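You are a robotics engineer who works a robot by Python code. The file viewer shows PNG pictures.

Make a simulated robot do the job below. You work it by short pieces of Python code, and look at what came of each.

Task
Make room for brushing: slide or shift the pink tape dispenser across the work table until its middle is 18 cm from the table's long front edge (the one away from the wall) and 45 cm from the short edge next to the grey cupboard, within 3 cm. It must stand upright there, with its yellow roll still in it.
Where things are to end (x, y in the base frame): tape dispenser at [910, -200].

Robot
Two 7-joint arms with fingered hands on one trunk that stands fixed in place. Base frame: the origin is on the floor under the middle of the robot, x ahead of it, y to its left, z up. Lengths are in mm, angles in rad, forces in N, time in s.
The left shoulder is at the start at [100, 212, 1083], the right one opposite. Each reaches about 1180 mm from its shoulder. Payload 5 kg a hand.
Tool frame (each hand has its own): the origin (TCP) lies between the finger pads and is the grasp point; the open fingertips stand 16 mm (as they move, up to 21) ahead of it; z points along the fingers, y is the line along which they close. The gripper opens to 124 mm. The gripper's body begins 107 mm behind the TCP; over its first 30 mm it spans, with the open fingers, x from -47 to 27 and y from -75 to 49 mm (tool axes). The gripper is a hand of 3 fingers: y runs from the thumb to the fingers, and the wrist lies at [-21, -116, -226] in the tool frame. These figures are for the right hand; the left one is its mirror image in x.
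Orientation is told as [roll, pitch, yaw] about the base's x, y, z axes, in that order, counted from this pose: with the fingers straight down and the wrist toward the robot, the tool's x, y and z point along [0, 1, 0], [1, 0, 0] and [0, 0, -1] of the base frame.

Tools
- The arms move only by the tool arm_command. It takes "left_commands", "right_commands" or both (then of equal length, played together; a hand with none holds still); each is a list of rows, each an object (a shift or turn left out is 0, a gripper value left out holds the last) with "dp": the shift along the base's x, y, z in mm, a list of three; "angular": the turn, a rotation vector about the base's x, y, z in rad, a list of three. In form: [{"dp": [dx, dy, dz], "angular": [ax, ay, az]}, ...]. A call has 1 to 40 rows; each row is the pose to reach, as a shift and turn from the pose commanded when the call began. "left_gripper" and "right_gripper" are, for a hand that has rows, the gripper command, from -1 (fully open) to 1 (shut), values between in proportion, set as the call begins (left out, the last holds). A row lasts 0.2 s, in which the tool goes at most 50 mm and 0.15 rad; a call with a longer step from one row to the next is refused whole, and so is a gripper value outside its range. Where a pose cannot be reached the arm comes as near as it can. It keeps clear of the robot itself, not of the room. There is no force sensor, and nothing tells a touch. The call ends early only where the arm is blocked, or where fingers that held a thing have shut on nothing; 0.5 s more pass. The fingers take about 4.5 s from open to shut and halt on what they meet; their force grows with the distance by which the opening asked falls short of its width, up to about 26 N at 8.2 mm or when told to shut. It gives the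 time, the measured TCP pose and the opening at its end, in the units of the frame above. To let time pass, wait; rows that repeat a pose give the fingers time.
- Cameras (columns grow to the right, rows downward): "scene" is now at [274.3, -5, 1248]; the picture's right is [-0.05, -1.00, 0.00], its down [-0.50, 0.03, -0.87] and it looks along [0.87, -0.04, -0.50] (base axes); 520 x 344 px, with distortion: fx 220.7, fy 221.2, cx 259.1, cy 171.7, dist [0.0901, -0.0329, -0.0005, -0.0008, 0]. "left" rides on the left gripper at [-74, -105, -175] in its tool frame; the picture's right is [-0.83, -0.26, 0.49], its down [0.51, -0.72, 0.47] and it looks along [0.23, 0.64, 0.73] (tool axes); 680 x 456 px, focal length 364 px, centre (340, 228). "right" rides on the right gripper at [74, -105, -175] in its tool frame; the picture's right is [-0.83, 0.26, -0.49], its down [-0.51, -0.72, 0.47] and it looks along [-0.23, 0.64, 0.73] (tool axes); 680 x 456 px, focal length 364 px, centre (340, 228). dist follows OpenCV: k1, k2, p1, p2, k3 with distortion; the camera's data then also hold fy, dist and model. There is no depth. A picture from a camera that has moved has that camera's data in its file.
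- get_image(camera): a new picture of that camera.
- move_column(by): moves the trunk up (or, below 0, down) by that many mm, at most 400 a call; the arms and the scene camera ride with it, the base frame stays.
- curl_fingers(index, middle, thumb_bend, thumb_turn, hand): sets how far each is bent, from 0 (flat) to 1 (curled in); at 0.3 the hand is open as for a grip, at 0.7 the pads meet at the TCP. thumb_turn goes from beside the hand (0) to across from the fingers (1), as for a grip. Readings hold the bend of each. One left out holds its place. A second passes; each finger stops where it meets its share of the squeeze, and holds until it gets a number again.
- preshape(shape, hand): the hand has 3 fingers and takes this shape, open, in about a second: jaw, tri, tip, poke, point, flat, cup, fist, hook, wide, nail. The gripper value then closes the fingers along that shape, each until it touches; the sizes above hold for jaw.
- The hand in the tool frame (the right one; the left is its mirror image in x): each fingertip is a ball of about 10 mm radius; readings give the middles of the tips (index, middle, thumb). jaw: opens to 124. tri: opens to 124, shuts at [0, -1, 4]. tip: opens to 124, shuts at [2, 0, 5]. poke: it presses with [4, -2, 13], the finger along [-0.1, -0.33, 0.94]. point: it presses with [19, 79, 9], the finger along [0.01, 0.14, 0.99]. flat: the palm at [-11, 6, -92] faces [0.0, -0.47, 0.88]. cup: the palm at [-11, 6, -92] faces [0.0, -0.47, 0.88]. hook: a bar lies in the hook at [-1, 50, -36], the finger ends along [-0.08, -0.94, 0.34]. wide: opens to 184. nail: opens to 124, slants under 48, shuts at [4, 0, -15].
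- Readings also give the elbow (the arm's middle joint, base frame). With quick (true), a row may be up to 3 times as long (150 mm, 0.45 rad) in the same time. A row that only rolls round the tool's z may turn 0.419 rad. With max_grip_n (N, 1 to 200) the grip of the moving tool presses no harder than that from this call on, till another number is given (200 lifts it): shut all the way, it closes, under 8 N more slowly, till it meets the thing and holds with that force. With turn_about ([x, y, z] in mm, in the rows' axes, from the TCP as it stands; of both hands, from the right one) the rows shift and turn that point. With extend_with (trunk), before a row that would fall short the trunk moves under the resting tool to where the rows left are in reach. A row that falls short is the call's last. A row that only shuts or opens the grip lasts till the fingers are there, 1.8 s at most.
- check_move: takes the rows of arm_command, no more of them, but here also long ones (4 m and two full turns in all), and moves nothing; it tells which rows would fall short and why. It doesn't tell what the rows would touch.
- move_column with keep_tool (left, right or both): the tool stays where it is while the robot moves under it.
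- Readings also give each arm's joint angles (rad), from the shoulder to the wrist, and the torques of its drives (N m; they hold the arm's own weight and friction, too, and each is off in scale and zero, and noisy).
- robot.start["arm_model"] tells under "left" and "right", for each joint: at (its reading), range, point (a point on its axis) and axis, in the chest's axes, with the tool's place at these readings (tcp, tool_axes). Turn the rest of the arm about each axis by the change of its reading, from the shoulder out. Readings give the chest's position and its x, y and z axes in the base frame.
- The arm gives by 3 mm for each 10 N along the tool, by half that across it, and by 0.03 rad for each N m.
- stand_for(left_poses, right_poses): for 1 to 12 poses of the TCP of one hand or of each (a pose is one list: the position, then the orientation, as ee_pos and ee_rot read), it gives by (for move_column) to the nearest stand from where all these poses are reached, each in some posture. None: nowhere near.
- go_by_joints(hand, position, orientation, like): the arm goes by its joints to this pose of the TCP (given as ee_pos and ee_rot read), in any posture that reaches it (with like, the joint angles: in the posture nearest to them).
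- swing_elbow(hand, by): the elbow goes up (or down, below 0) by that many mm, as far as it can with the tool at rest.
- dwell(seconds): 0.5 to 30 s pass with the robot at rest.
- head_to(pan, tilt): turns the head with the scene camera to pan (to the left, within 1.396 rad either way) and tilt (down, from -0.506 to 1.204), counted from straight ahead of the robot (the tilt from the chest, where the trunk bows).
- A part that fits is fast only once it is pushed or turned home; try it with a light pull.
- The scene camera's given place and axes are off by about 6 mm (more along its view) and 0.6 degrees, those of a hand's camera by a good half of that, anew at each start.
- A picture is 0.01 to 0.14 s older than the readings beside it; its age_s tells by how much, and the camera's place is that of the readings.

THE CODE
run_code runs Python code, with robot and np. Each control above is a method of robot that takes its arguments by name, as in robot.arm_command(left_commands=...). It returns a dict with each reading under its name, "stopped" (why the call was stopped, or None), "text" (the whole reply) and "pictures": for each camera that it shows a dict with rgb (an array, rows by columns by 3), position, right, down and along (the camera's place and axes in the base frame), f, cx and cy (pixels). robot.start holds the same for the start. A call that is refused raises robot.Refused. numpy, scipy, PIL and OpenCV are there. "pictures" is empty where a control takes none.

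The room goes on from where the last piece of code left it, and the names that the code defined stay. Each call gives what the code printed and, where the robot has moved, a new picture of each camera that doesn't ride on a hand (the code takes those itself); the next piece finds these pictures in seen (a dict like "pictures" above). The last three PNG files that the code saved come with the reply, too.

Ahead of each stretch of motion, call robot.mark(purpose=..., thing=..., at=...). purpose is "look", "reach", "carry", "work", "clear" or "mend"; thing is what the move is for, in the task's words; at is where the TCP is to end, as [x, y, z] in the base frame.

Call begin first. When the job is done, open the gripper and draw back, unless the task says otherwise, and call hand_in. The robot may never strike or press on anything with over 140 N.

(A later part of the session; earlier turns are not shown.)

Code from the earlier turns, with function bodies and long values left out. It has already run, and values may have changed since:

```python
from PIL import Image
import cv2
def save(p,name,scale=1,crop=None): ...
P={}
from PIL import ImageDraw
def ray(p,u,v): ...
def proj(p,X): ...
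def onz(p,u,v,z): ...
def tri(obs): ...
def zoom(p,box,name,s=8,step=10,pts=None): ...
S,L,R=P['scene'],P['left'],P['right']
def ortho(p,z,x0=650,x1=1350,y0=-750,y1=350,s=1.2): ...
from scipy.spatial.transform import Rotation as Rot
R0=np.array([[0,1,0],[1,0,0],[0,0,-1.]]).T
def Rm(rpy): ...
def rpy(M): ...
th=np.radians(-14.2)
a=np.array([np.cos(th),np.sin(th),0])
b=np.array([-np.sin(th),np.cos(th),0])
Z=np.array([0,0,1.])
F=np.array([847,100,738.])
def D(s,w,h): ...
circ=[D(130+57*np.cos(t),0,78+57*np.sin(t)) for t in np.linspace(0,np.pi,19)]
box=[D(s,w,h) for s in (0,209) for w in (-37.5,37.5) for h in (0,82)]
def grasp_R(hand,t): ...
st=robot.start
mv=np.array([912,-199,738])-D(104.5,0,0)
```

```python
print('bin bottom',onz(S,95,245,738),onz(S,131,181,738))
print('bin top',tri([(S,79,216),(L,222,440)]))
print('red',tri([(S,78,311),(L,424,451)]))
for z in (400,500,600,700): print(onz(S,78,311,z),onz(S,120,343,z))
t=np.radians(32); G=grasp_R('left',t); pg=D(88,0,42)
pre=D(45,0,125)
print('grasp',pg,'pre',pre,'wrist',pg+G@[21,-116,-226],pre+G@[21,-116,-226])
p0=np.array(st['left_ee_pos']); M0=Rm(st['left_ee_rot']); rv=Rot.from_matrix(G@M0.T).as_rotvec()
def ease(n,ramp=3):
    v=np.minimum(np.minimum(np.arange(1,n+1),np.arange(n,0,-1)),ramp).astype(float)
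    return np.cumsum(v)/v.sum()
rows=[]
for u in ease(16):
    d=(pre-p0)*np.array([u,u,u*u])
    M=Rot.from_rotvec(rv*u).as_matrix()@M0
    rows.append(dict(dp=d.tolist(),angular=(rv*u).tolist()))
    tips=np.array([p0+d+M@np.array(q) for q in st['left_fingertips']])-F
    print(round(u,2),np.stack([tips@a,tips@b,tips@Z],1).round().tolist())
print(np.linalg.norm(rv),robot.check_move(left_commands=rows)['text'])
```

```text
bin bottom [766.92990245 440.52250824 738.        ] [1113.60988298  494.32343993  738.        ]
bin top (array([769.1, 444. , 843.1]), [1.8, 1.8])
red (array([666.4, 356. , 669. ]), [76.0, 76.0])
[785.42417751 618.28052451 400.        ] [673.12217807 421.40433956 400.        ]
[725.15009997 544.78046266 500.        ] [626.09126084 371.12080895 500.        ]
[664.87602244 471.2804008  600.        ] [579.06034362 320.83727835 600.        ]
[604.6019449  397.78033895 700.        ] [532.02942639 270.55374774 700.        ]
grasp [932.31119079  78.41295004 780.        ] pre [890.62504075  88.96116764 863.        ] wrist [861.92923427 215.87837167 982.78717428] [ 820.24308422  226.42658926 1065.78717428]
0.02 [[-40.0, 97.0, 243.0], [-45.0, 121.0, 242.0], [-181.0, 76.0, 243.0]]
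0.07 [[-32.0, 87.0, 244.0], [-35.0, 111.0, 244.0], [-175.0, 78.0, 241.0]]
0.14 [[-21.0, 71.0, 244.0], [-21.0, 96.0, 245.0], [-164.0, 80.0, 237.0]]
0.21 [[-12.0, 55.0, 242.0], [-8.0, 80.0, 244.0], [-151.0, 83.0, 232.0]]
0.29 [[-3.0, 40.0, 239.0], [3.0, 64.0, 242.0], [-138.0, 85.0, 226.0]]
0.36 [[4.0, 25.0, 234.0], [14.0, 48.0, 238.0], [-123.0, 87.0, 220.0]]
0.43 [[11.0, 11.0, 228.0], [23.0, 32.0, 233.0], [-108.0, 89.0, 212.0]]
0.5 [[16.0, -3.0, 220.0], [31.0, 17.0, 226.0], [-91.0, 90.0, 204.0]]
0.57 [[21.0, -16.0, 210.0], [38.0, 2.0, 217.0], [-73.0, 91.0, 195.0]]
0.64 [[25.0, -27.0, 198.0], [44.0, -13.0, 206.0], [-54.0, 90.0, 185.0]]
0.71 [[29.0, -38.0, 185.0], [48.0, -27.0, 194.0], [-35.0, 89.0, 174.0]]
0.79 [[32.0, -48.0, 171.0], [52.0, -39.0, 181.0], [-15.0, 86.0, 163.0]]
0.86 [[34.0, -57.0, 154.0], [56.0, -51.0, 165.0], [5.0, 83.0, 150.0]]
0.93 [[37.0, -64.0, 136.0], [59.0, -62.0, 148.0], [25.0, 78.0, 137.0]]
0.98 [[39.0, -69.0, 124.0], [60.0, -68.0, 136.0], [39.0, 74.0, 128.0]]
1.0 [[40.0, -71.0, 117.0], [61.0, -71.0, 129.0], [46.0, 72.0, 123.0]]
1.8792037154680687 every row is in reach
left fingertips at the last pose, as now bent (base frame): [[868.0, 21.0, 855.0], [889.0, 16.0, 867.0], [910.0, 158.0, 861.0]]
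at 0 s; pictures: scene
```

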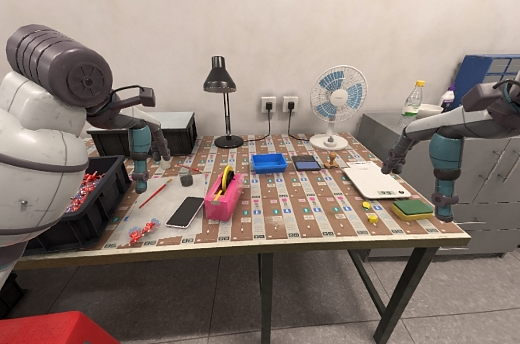

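```python
robot.mark(purpose='reach',thing='pink tape dispenser',at=pg.round().tolist())
r=robot.arm_command(left_commands=rows)
print(r['text'])
cmd=pre.copy()
L1=robot.get_image(camera='left')['pictures']['left']
R1=robot.get_image(camera='right')['pictures']['right']
box=[D(s,w,0) for s in (0,209) for w in (-37.5,37.5)]+[D(s,w,82) for s in (0,88,170) for w in (-37.5,37.5)]
zoom(L1,(0,0,680,456),'a.png',2,50,pts=proj(L1,box+circ))
save(R1,'b.png',2)
```

```text
t: 3.8
left_ee_pos: [889.9, 89.6, 863.2]
left_ee_rot: [0.558, -0.002, -1.819]
left_opening: 123.9
left_shape: jaw
left_bend: [0.3, 0.3, 0.3, 0.97]
left_fingertips: [[-8.7, 70.7, 3.8], [16.1, 71.1, 4.8], [-0.3, -71.8, 2.2]]
left_joint angles: [1.625, 0.503, -0.637, 1.503, 1.396, -1.372, -1.347]
left_joint torques: [42.65, 5.52, 10.93, 2.02, 0.93, 1.7, 0.16]
left_elbow: [473.7, 424.8, 870.3]
right_ee_pos: [619.0, -311.4, 1006.4]
right_ee_rot: [0.0, 0.0, -0.001]
right_opening: 123.6
right_shape: jaw
right_bend: [0.3, 0.3, 0.3, 0.97]
right_fingertips: [[9.2, 70.6, 4.6], [-15.6, 72.0, 4.7], [-0.8, -72.0, 2.1]]
right_joint angles: [1.6, 1.131, -0.454, 2.288, -1.953, 1.766, -2.293]
right_joint torques: [22.95, 16.68, 14.72, -0.16, -0.81, -1.05, 0.4]
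right_elbow: [296.8, -637.1, 983.3]
left joints allow a turn about the tool's z of: [2.269, -3.665]
trunk travel left (down, up): [-272.0, 292.0]
chest position: [83.7, 0.7, 1093.6]
chest axes: [[0.8053, -0.0001, -0.5929], [0.0001, 1.0, 0.0], [0.5929, 0.0, 0.8053]]
head pan, tilt: [-0.051, 0.52]
at 4 s; pictures: scene, a.png, b.png
```

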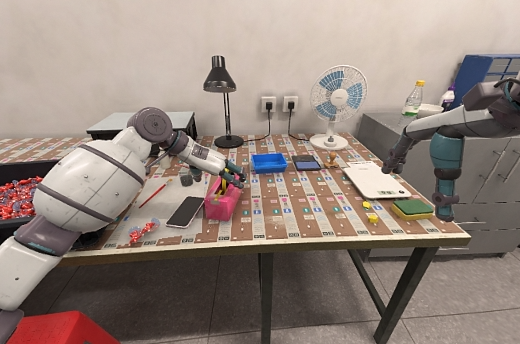

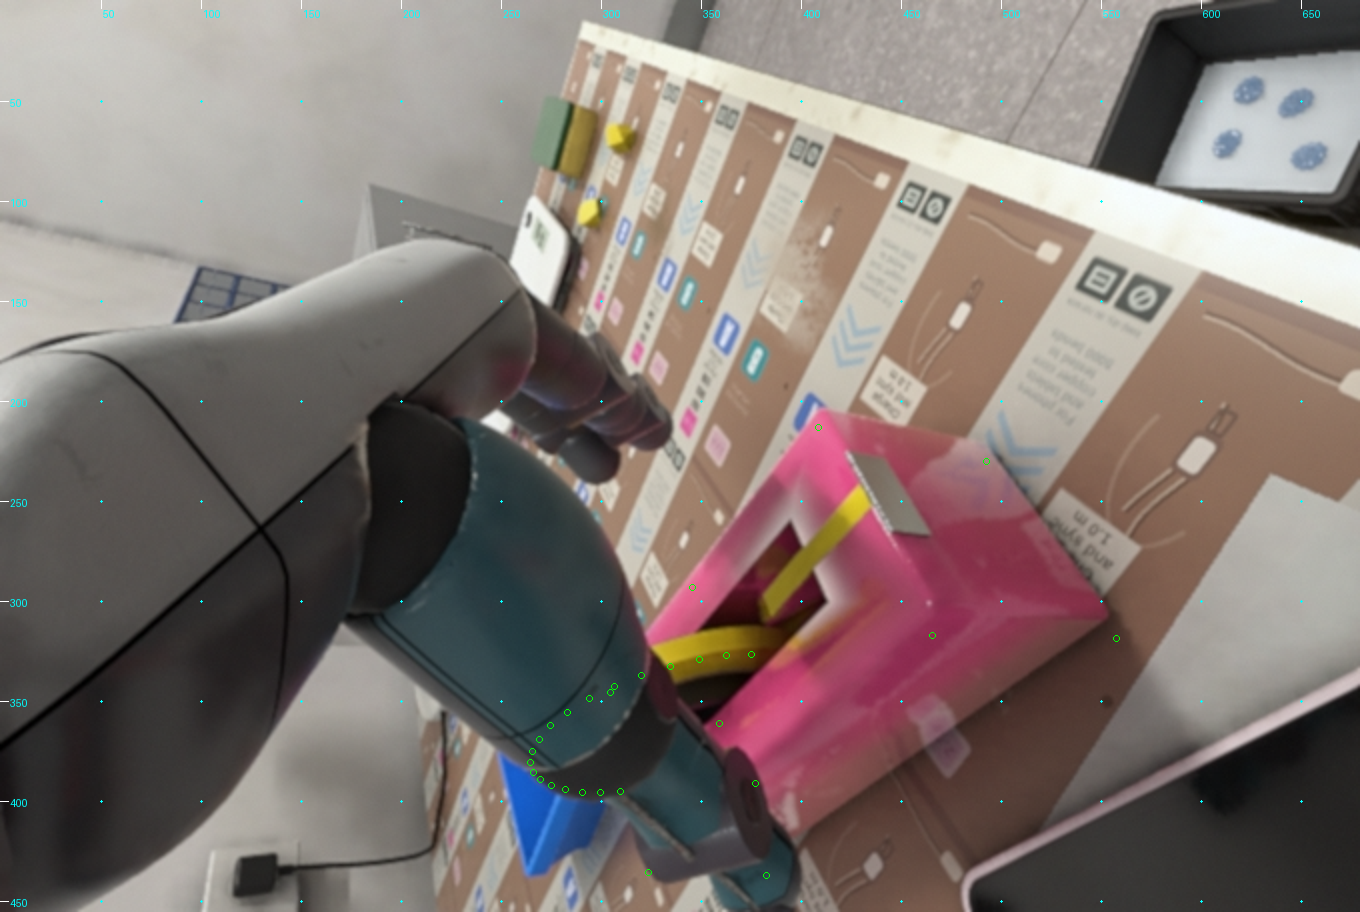

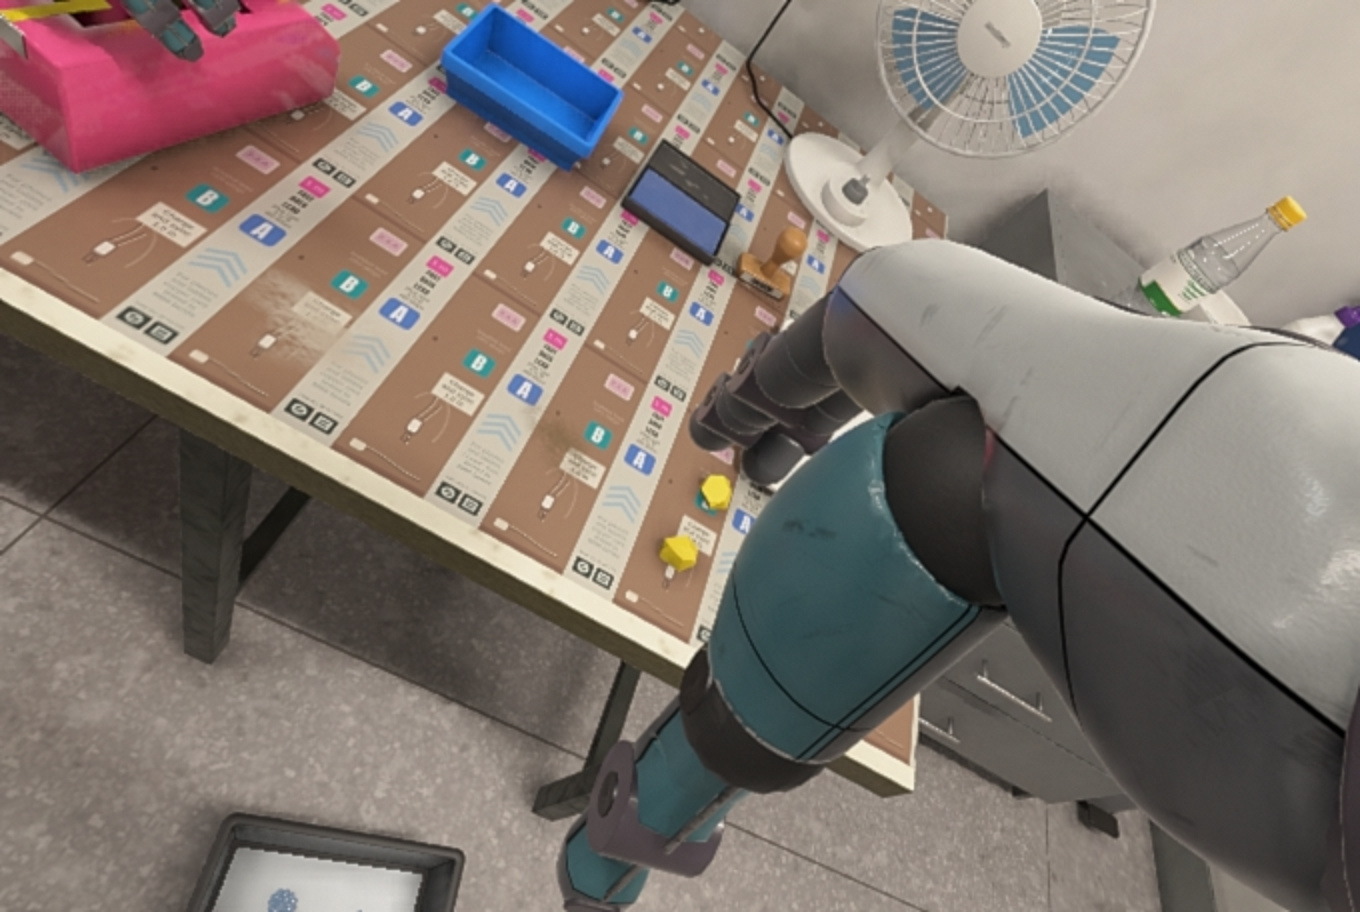

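```python
for n,o in dict(frt=[(L,538,215.5),(R,30,32.5),(L1,410,202)],flt=[(L,459,240),(L1,465,303)],flb=[(L,476,269.5),(L1,555,307)],frb=[(L,544,252.5),(R,38,86.5),(L1,490,220)],plug=[(L,607.3,257.5),(R,52,123.5),(L1,480,157)],plug2=[(L,510,304),(L1,599,227)]).items():
    X,e=tri(o); q=X-F; print(n,X,e,np.round([q@a,q@b,q[2]],1))
zoom(seen['scene'],(150,120,290,240),'a.png',8)
```

```text
frt [834.4  61.  821.2] [2.3, 3.3, 3.2] [ -2.6 -40.9  83.2]
flt [847.6 136.5 828.2] [0.8, 0.8] [-8.4 35.5 90.2]
flb [847.6 136.3 751.7] [1.0, 1.0] [-8.3 35.3 13.7]
frb [834.   61.6 743. ] [3.3, 3.7, 2.8] [ -3.2 -40.4   5. ]
plug [799.9  17.9 738.8] [1.8, 2.9, 2.5] [-25.5 -91.1   0.8]
plug2 [797.5 125.6 746.4] [0.8, 0.8] [-54.3  12.7   8.4]
at 4 s; pictures: a.png
```

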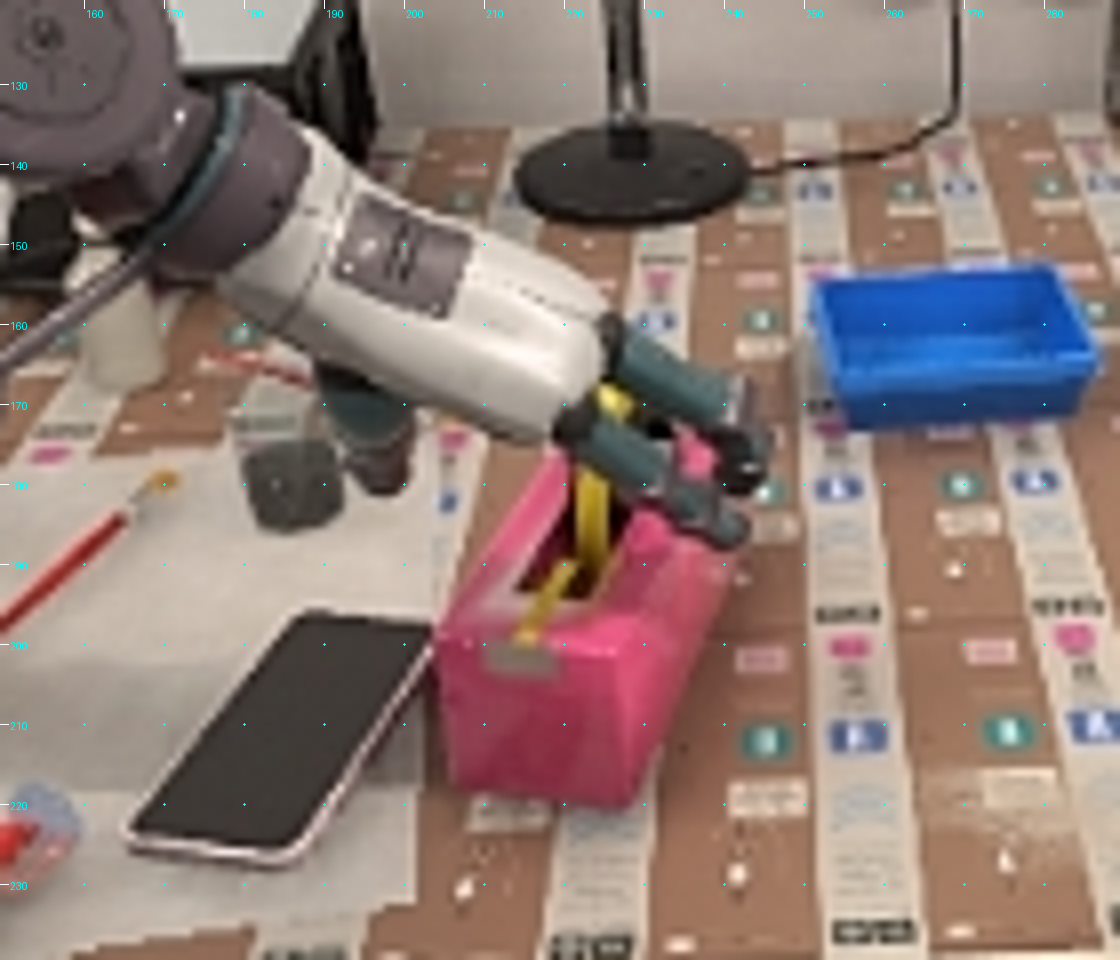

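```python
S1=seen['scene']
def intool(p,pos,rot,mirror=False):
    M=Rm(rot); m=np.array([-1,1,1]) if mirror else np.ones(3)
    q=dict(p); q['position']=m*(M.T@(p['position']-np.array(pos)))
    for k in ('right','down','along'): q[k]=m*(M.T@p[k])
    return q
S1t=intool(S1,r['left_ee_pos'],r['left_ee_rot']); L1t=intool(L1,r['left_ee_pos'],r['left_ee_rot']); R1t=intool(R1,r['left_ee_pos'],r['left_ee_rot'])
SRt=intool(S,st['right_ee_pos'],st['right_ee_rot'],True); RRt=intool(R,st['right_ee_pos'],st['right_ee_rot'],True)
pts=[]
for n,(u,v) in dict(iMCP=(220.5,173),iPIP=(233,180),itip=(241,185.5),mMCP=(225.5,162),mPIP=(239,171),mtip=(242,178.5)).items():
    o,d=ray(S1t,u,v)
    print(n,[ (o+d*(x-o[0])/d[0]).round().tolist() for x in ((-22,-16,-9) if n[0]=='i' else (16,22,27))])
    if n[0]=='i': pts+=[o+d*(x-o[0])/d[0] for x in (-22,-16,-9)]
zoom(S,(370,90,480,235),'a.png',7,pts=proj(SRt,pts))
zoom(R,(320,100,500,270),'b.png',6,pts=proj(RRt,pts))
print(proj(S1t,r['left_fingertips']))
```

```text
iMCP [[-22.0, 34.0, -103.0], [-16.0, 29.0, -91.0], [-9.0, 24.0, -77.0]]
iPIP [[-22.0, 62.0, -66.0], [-16.0, 58.0, -53.0], [-9.0, 53.0, -38.0]]
itip [[-22.0, 80.0, -33.0], [-16.0, 76.0, -19.0], [-9.0, 72.0, -3.0]]
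mMCP [[16.0, 38.0, -100.0], [22.0, 34.0, -89.0], [27.0, 31.0, -81.0]]
mPIP [[16.0, 69.0, -53.0], [22.0, 66.0, -41.0], [27.0, 63.0, -32.0]]
mtip [[16.0, 70.0, -3.0], [22.0, 66.0, 10.0], [27.0, 63.0, 20.0]]
[[241.10457338 186.33159311]
 [242.82600025 179.57840772]
 [199.71553434 179.28952691]]
at 4 s; pictures: a.png, b.png
```

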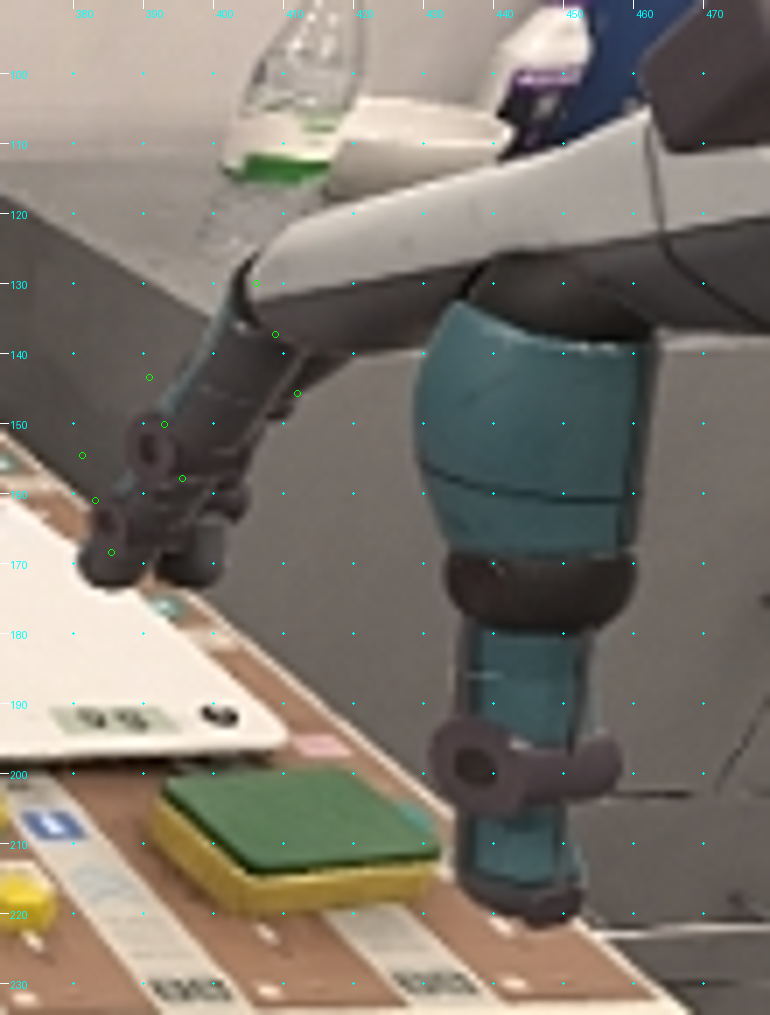

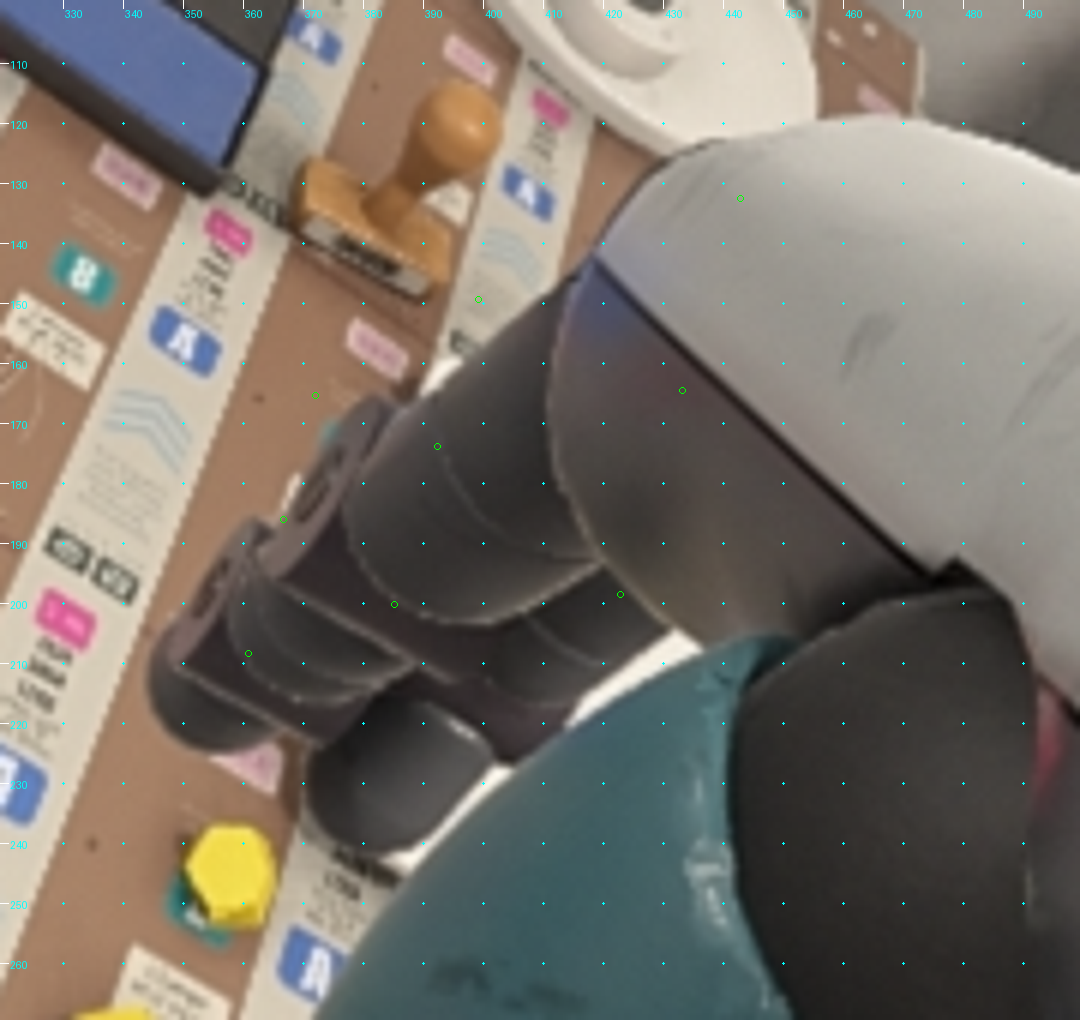

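```python
pg=D(94,-2.5,58)
robot.mark(purpose='reach',thing='pink tape dispenser',at=pg.round().tolist())
r=robot.arm_command(left_commands=[dict(dp=((pg-cmd)*u).tolist()) for u in ease(6,2)])
cmd=pg.copy()
def show(r): print({k:r[k] for k in ('stopped','t','left_ee_pos','left_ee_rot','left_opening','left_bend','left_fingertips','left_joint torques','left_elbow')})
print(pg);show(r)
if r['stopped'] is None and np.linalg.norm(np.array(r['left_ee_pos'])-pg)<3:
    r=robot.arm_command(left_commands=[dict(dp=[0,0,0])],left_gripper=1)
    show(r)
L2=robot.get_image(camera='left')['pictures']['left']
rr=robot.get_image(camera='right');R2=rr['pictures']['right']
S2=robot.get_image(camera='scene')['pictures']['scene']
save(L2,'a.png',2);zoom(R2,(0,0,220,150),'b.png',5);zoom(S2,(150,120,290,240),'c.png',7)
```

```text
[937.51459443  74.51749235 796.        ]
{'stopped': None, 't': 5.4, 'left_ee_pos': [938.3, 74.3, 794.6], 'left_ee_rot': [0.557, -0.002, -1.818], 'left_opening': 123.9, 'left_bend': [0.3, 0.3, 0.3, 0.97], 'left_fingertips': [[-8.7, 70.7, 3.8], [16.1, 71.1, 4.8], [-0.3, -71.8, 2.2]], 'left_joint torques': [46.26, 4.37, 10.67, 4.03, 1.02, 1.65, -0.02], 'left_elbow': [484.5, 388.5, 861.6]}
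{'stopped': None, 't': 8.2, 'left_ee_pos': [938.8, 74.5, 794.6], 'left_ee_rot': [0.557, -0.004, -1.818], 'left_opening': 69.1, 'left_bend': [0.48, 0.48, 0.47, 1.0], 'left_fingertips': [[-8.9, 44.8, 5.0], [14.7, 44.3, 5.1], [0.0, -46.7, 3.5]], 'left_joint torques': [45.27, 4.36, 11.86, 4.04, 1.18, 1.37, 0.28], 'left_elbow': [484.5, 388.5, 861.6]}
at 8 s; pictures: scene, a.png, b.png, c.png
```

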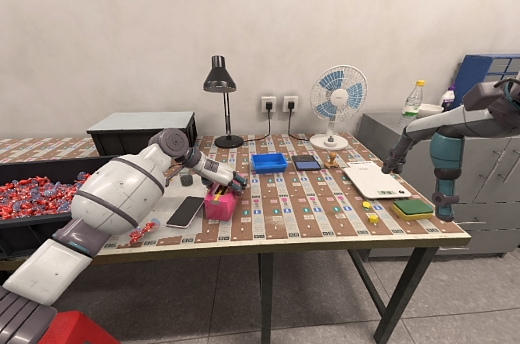

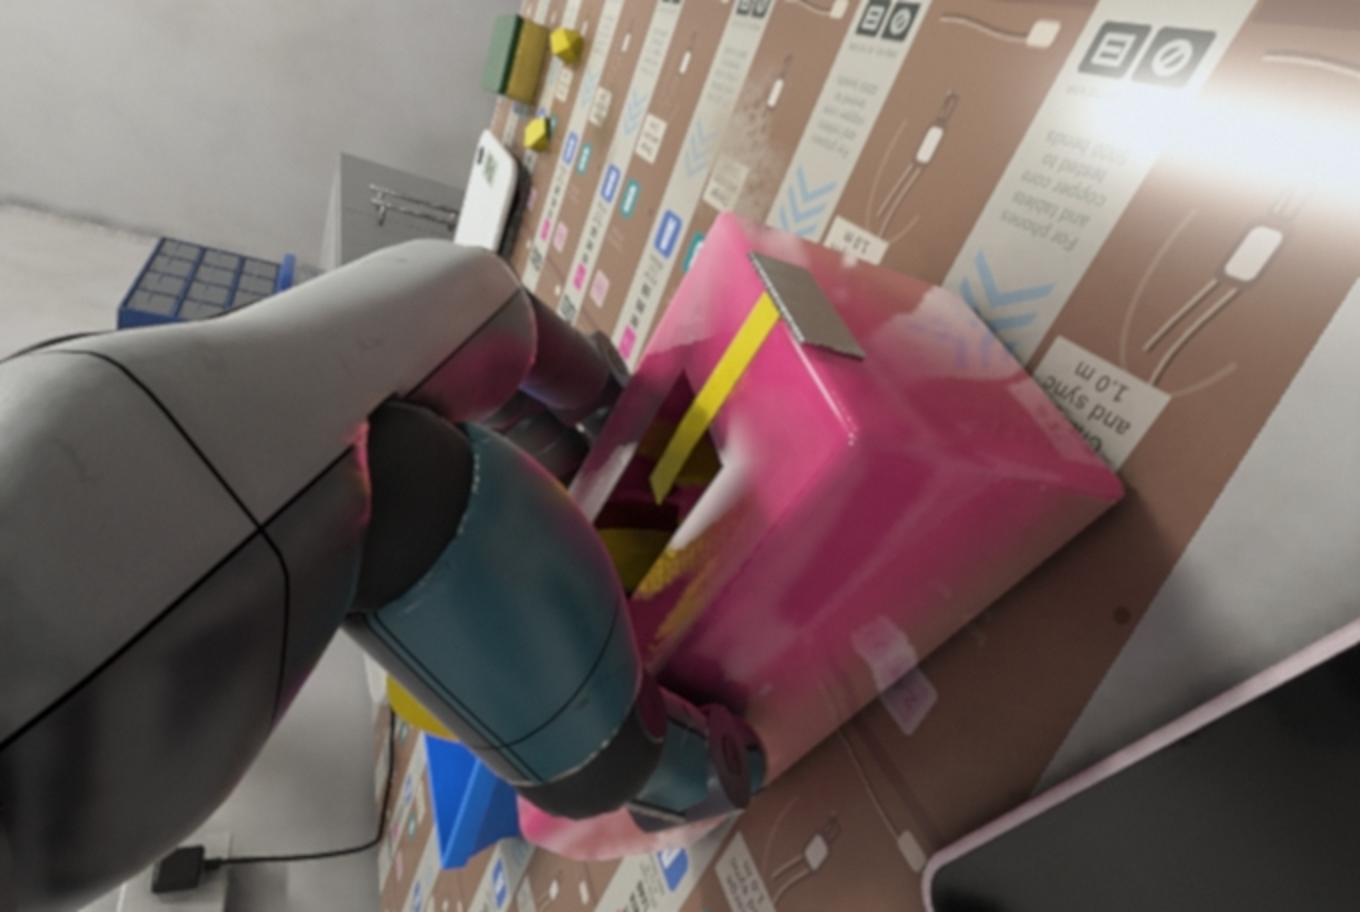

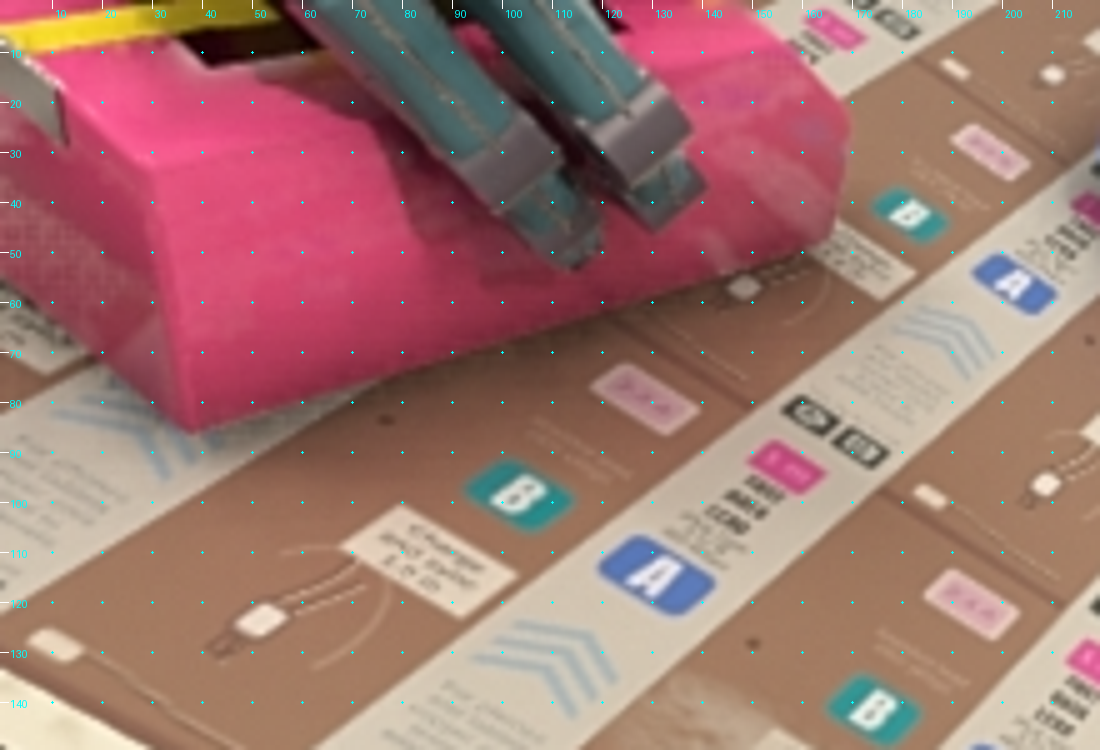

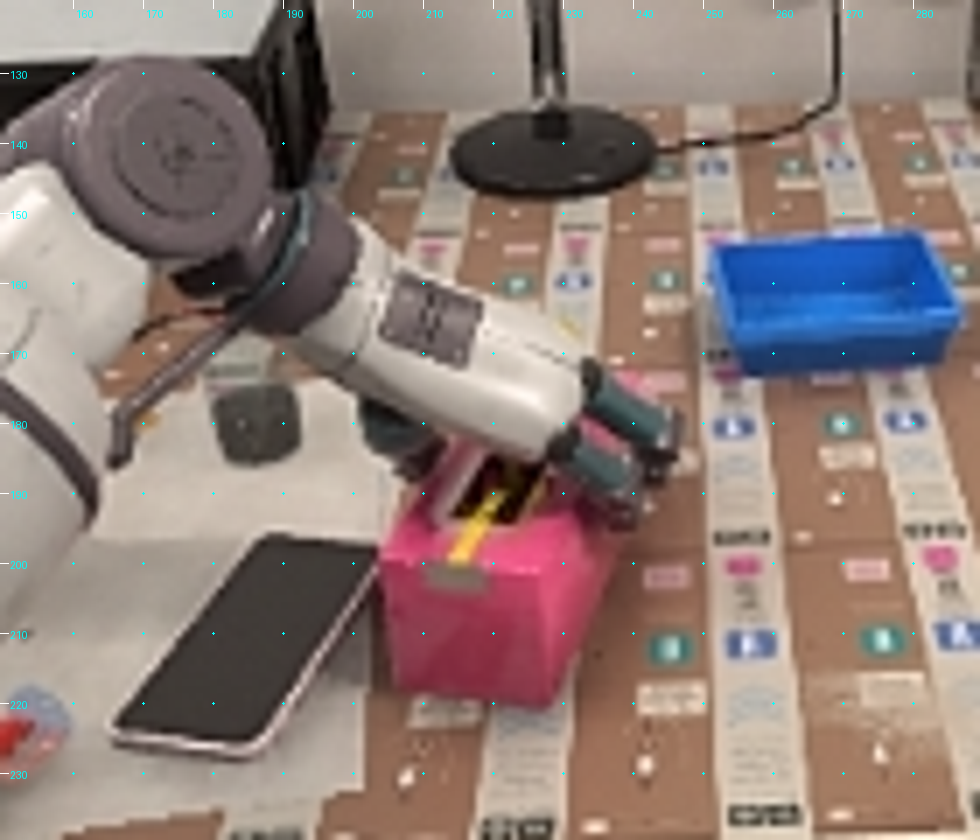

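```python
mv=np.array([912,-199,738])-D(102,-2,0); print(mv)
rows=[dict(dp=(mv*u).tolist()) for u in ease(18,4)]
ck=robot.check_move(left_commands=rows)['text'];print(ck)
assert 'every row is in reach' in ck
robot.mark(purpose='carry',thing='pink tape dispenser',at=(cmd+mv).round().tolist())
r=robot.arm_command(left_commands=rows); cmd=cmd+mv; print(cmd); show(r)
L3=robot.get_image(camera='left')['pictures']['left']
R3=robot.get_image(camera='right')['pictures']['right']
S3=robot.get_image(camera='scene')['pictures']['scene']
save(L3,'a.png',2);zoom(R3,(100,30,360,250),'b.png',5,pts=proj(R3,np.array(box)+mv));zoom(S3,(220,120,380,250),'c.png',7)
```

```text
[ -33.39281092 -272.03975594    0.        ]
every row is in reach
left fingertips at the last pose, as now bent (base frame): [[889.0, -239.0, 787.0], [909.0, -244.0, 799.0], [918.0, -153.0, 792.0]]
[ 904.12178351 -197.52226359  796.        ]
{'stopped': None, 't': 12.3, 'left_ee_pos': [904.5, -196.8, 793.9], 'left_ee_rot': [0.557, 0.002, -1.819], 'left_opening': 66.2, 'left_bend': [0.49, 0.49, 0.49, 1.0], 'left_fingertips': [[-8.5, 41.2, 4.3], [15.0, 42.2, 5.0], [-0.4, -48.6, 3.1]], 'left_joint torques': [48.49, -7.2, 11.48, 7.28, 1.65, 2.66, 0.02], 'left_elbow': [523.2, 225.1, 860.3]}
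at 12 s; pictures: scene, a.png, b.png, c.png
```

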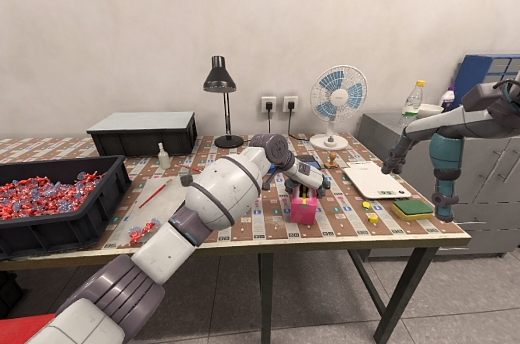

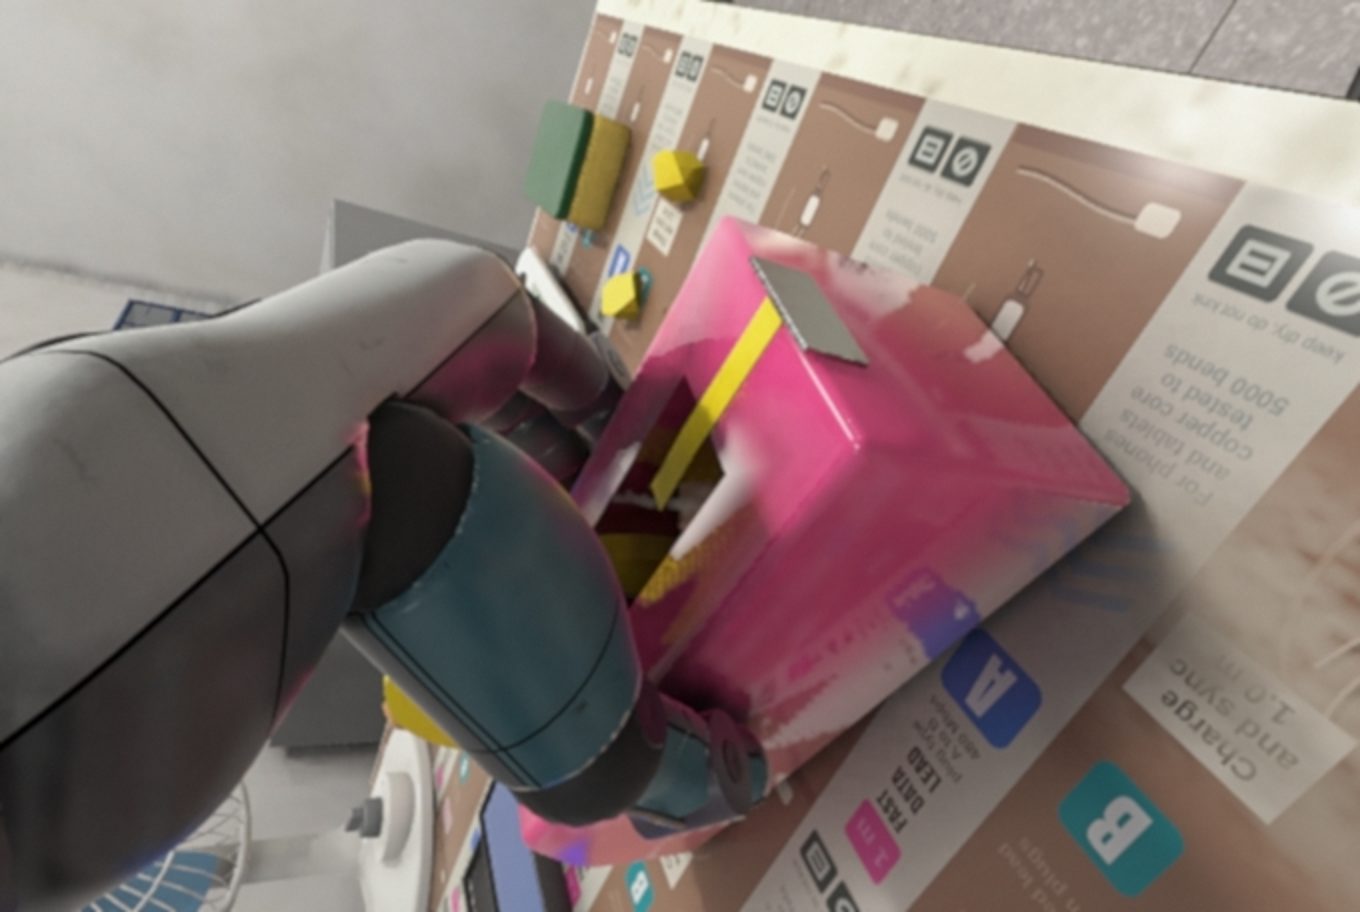

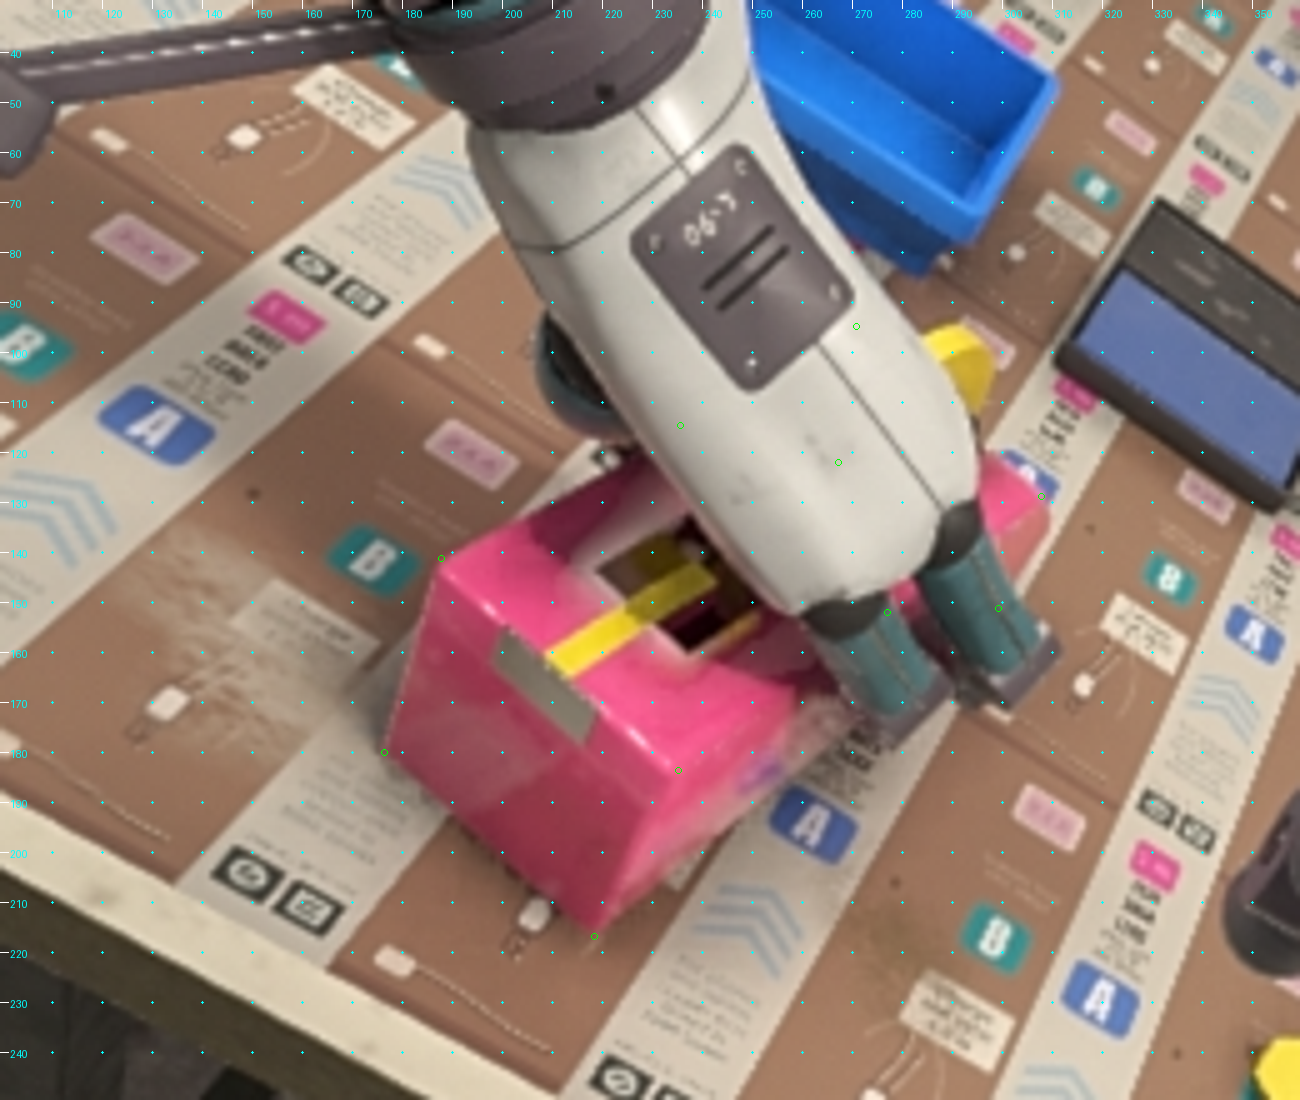

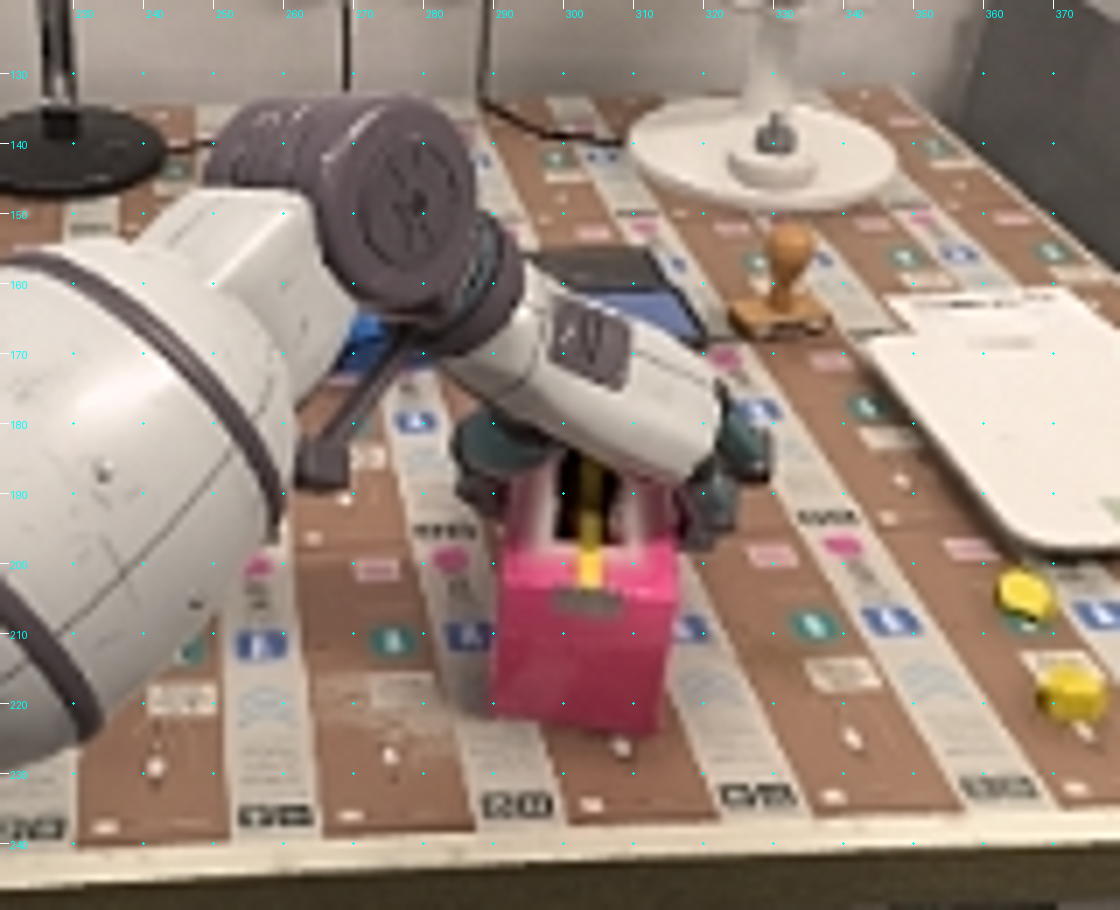

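```python
back=-95*a+175*Z
rows=[dict(dp=(back*u+b*50*max(0,(u-.45)/.55)**2).tolist()) for u in ease(8,3)]
ck=robot.check_move(left_commands=rows)['text'];print(ck)
assert 'every row is in reach' in ck
robot.mark(purpose='clear',thing='pink tape dispenser',at=(cmd+rows[-1]['dp']).round().tolist())
r=robot.arm_command(left_commands=[dict(dp=[0,0,0])],left_gripper=-1); show(r)
assert r['left_opening']>110
r=robot.arm_command(left_commands=rows); show(r)
L4=robot.get_image(camera='left')['pictures']['left']
R4=robot.get_image(camera='right')['pictures']['right']
S4=robot.get_image(camera='scene')['pictures']['scene']
save(L4,'a.png',2);zoom(R4,(100,30,360,250),'b.png',5,pts=proj(R4,np.array(box+circ)+mv));save(S4,'c.png',3)
```

```text
every row is in reach
left fingertips at the last pose, as now bent (base frame): [[811.0, -165.0, 962.0], [829.0, -170.0, 974.0], [838.0, -79.0, 968.0]]
{'stopped': None, 't': 14.4, 'left_ee_pos': [903.1, -197.3, 795.8], 'left_ee_rot': [0.561, 0.003, -1.818], 'left_opening': 118.1, 'left_bend': [0.31, 0.3, 0.33, 0.97], 'left_fingertips': [[-8.8, 70.4, 4.3], [15.9, 71.1, 5.1], [0.1, -71.8, 1.6]], 'left_joint torques': [46.05, -4.81, 10.63, 4.98, 0.66, 1.83, 0.22], 'left_elbow': [523.2, 225.1, 860.3]}
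{'stopped': None, 't': 16.5, 'left_ee_pos': [825.2, -126.2, 970.4], 'left_ee_rot': [0.561, 0.003, -1.818], 'left_opening': 118.1, 'left_bend': [0.31, 0.3, 0.33, 0.97], 'left_fingertips': [[-8.8, 70.4, 4.3], [15.9, 71.1, 5.1], [0.1, -71.8, 1.6]], 'left_joint torques': [44.5, -0.29, 12.23, 1.54, 0.58, 1.79, 0.12], 'left_elbow': [536.9, 299.4, 911.3]}
at 17 s; pictures: scene, a.png, b.png, c.png
```

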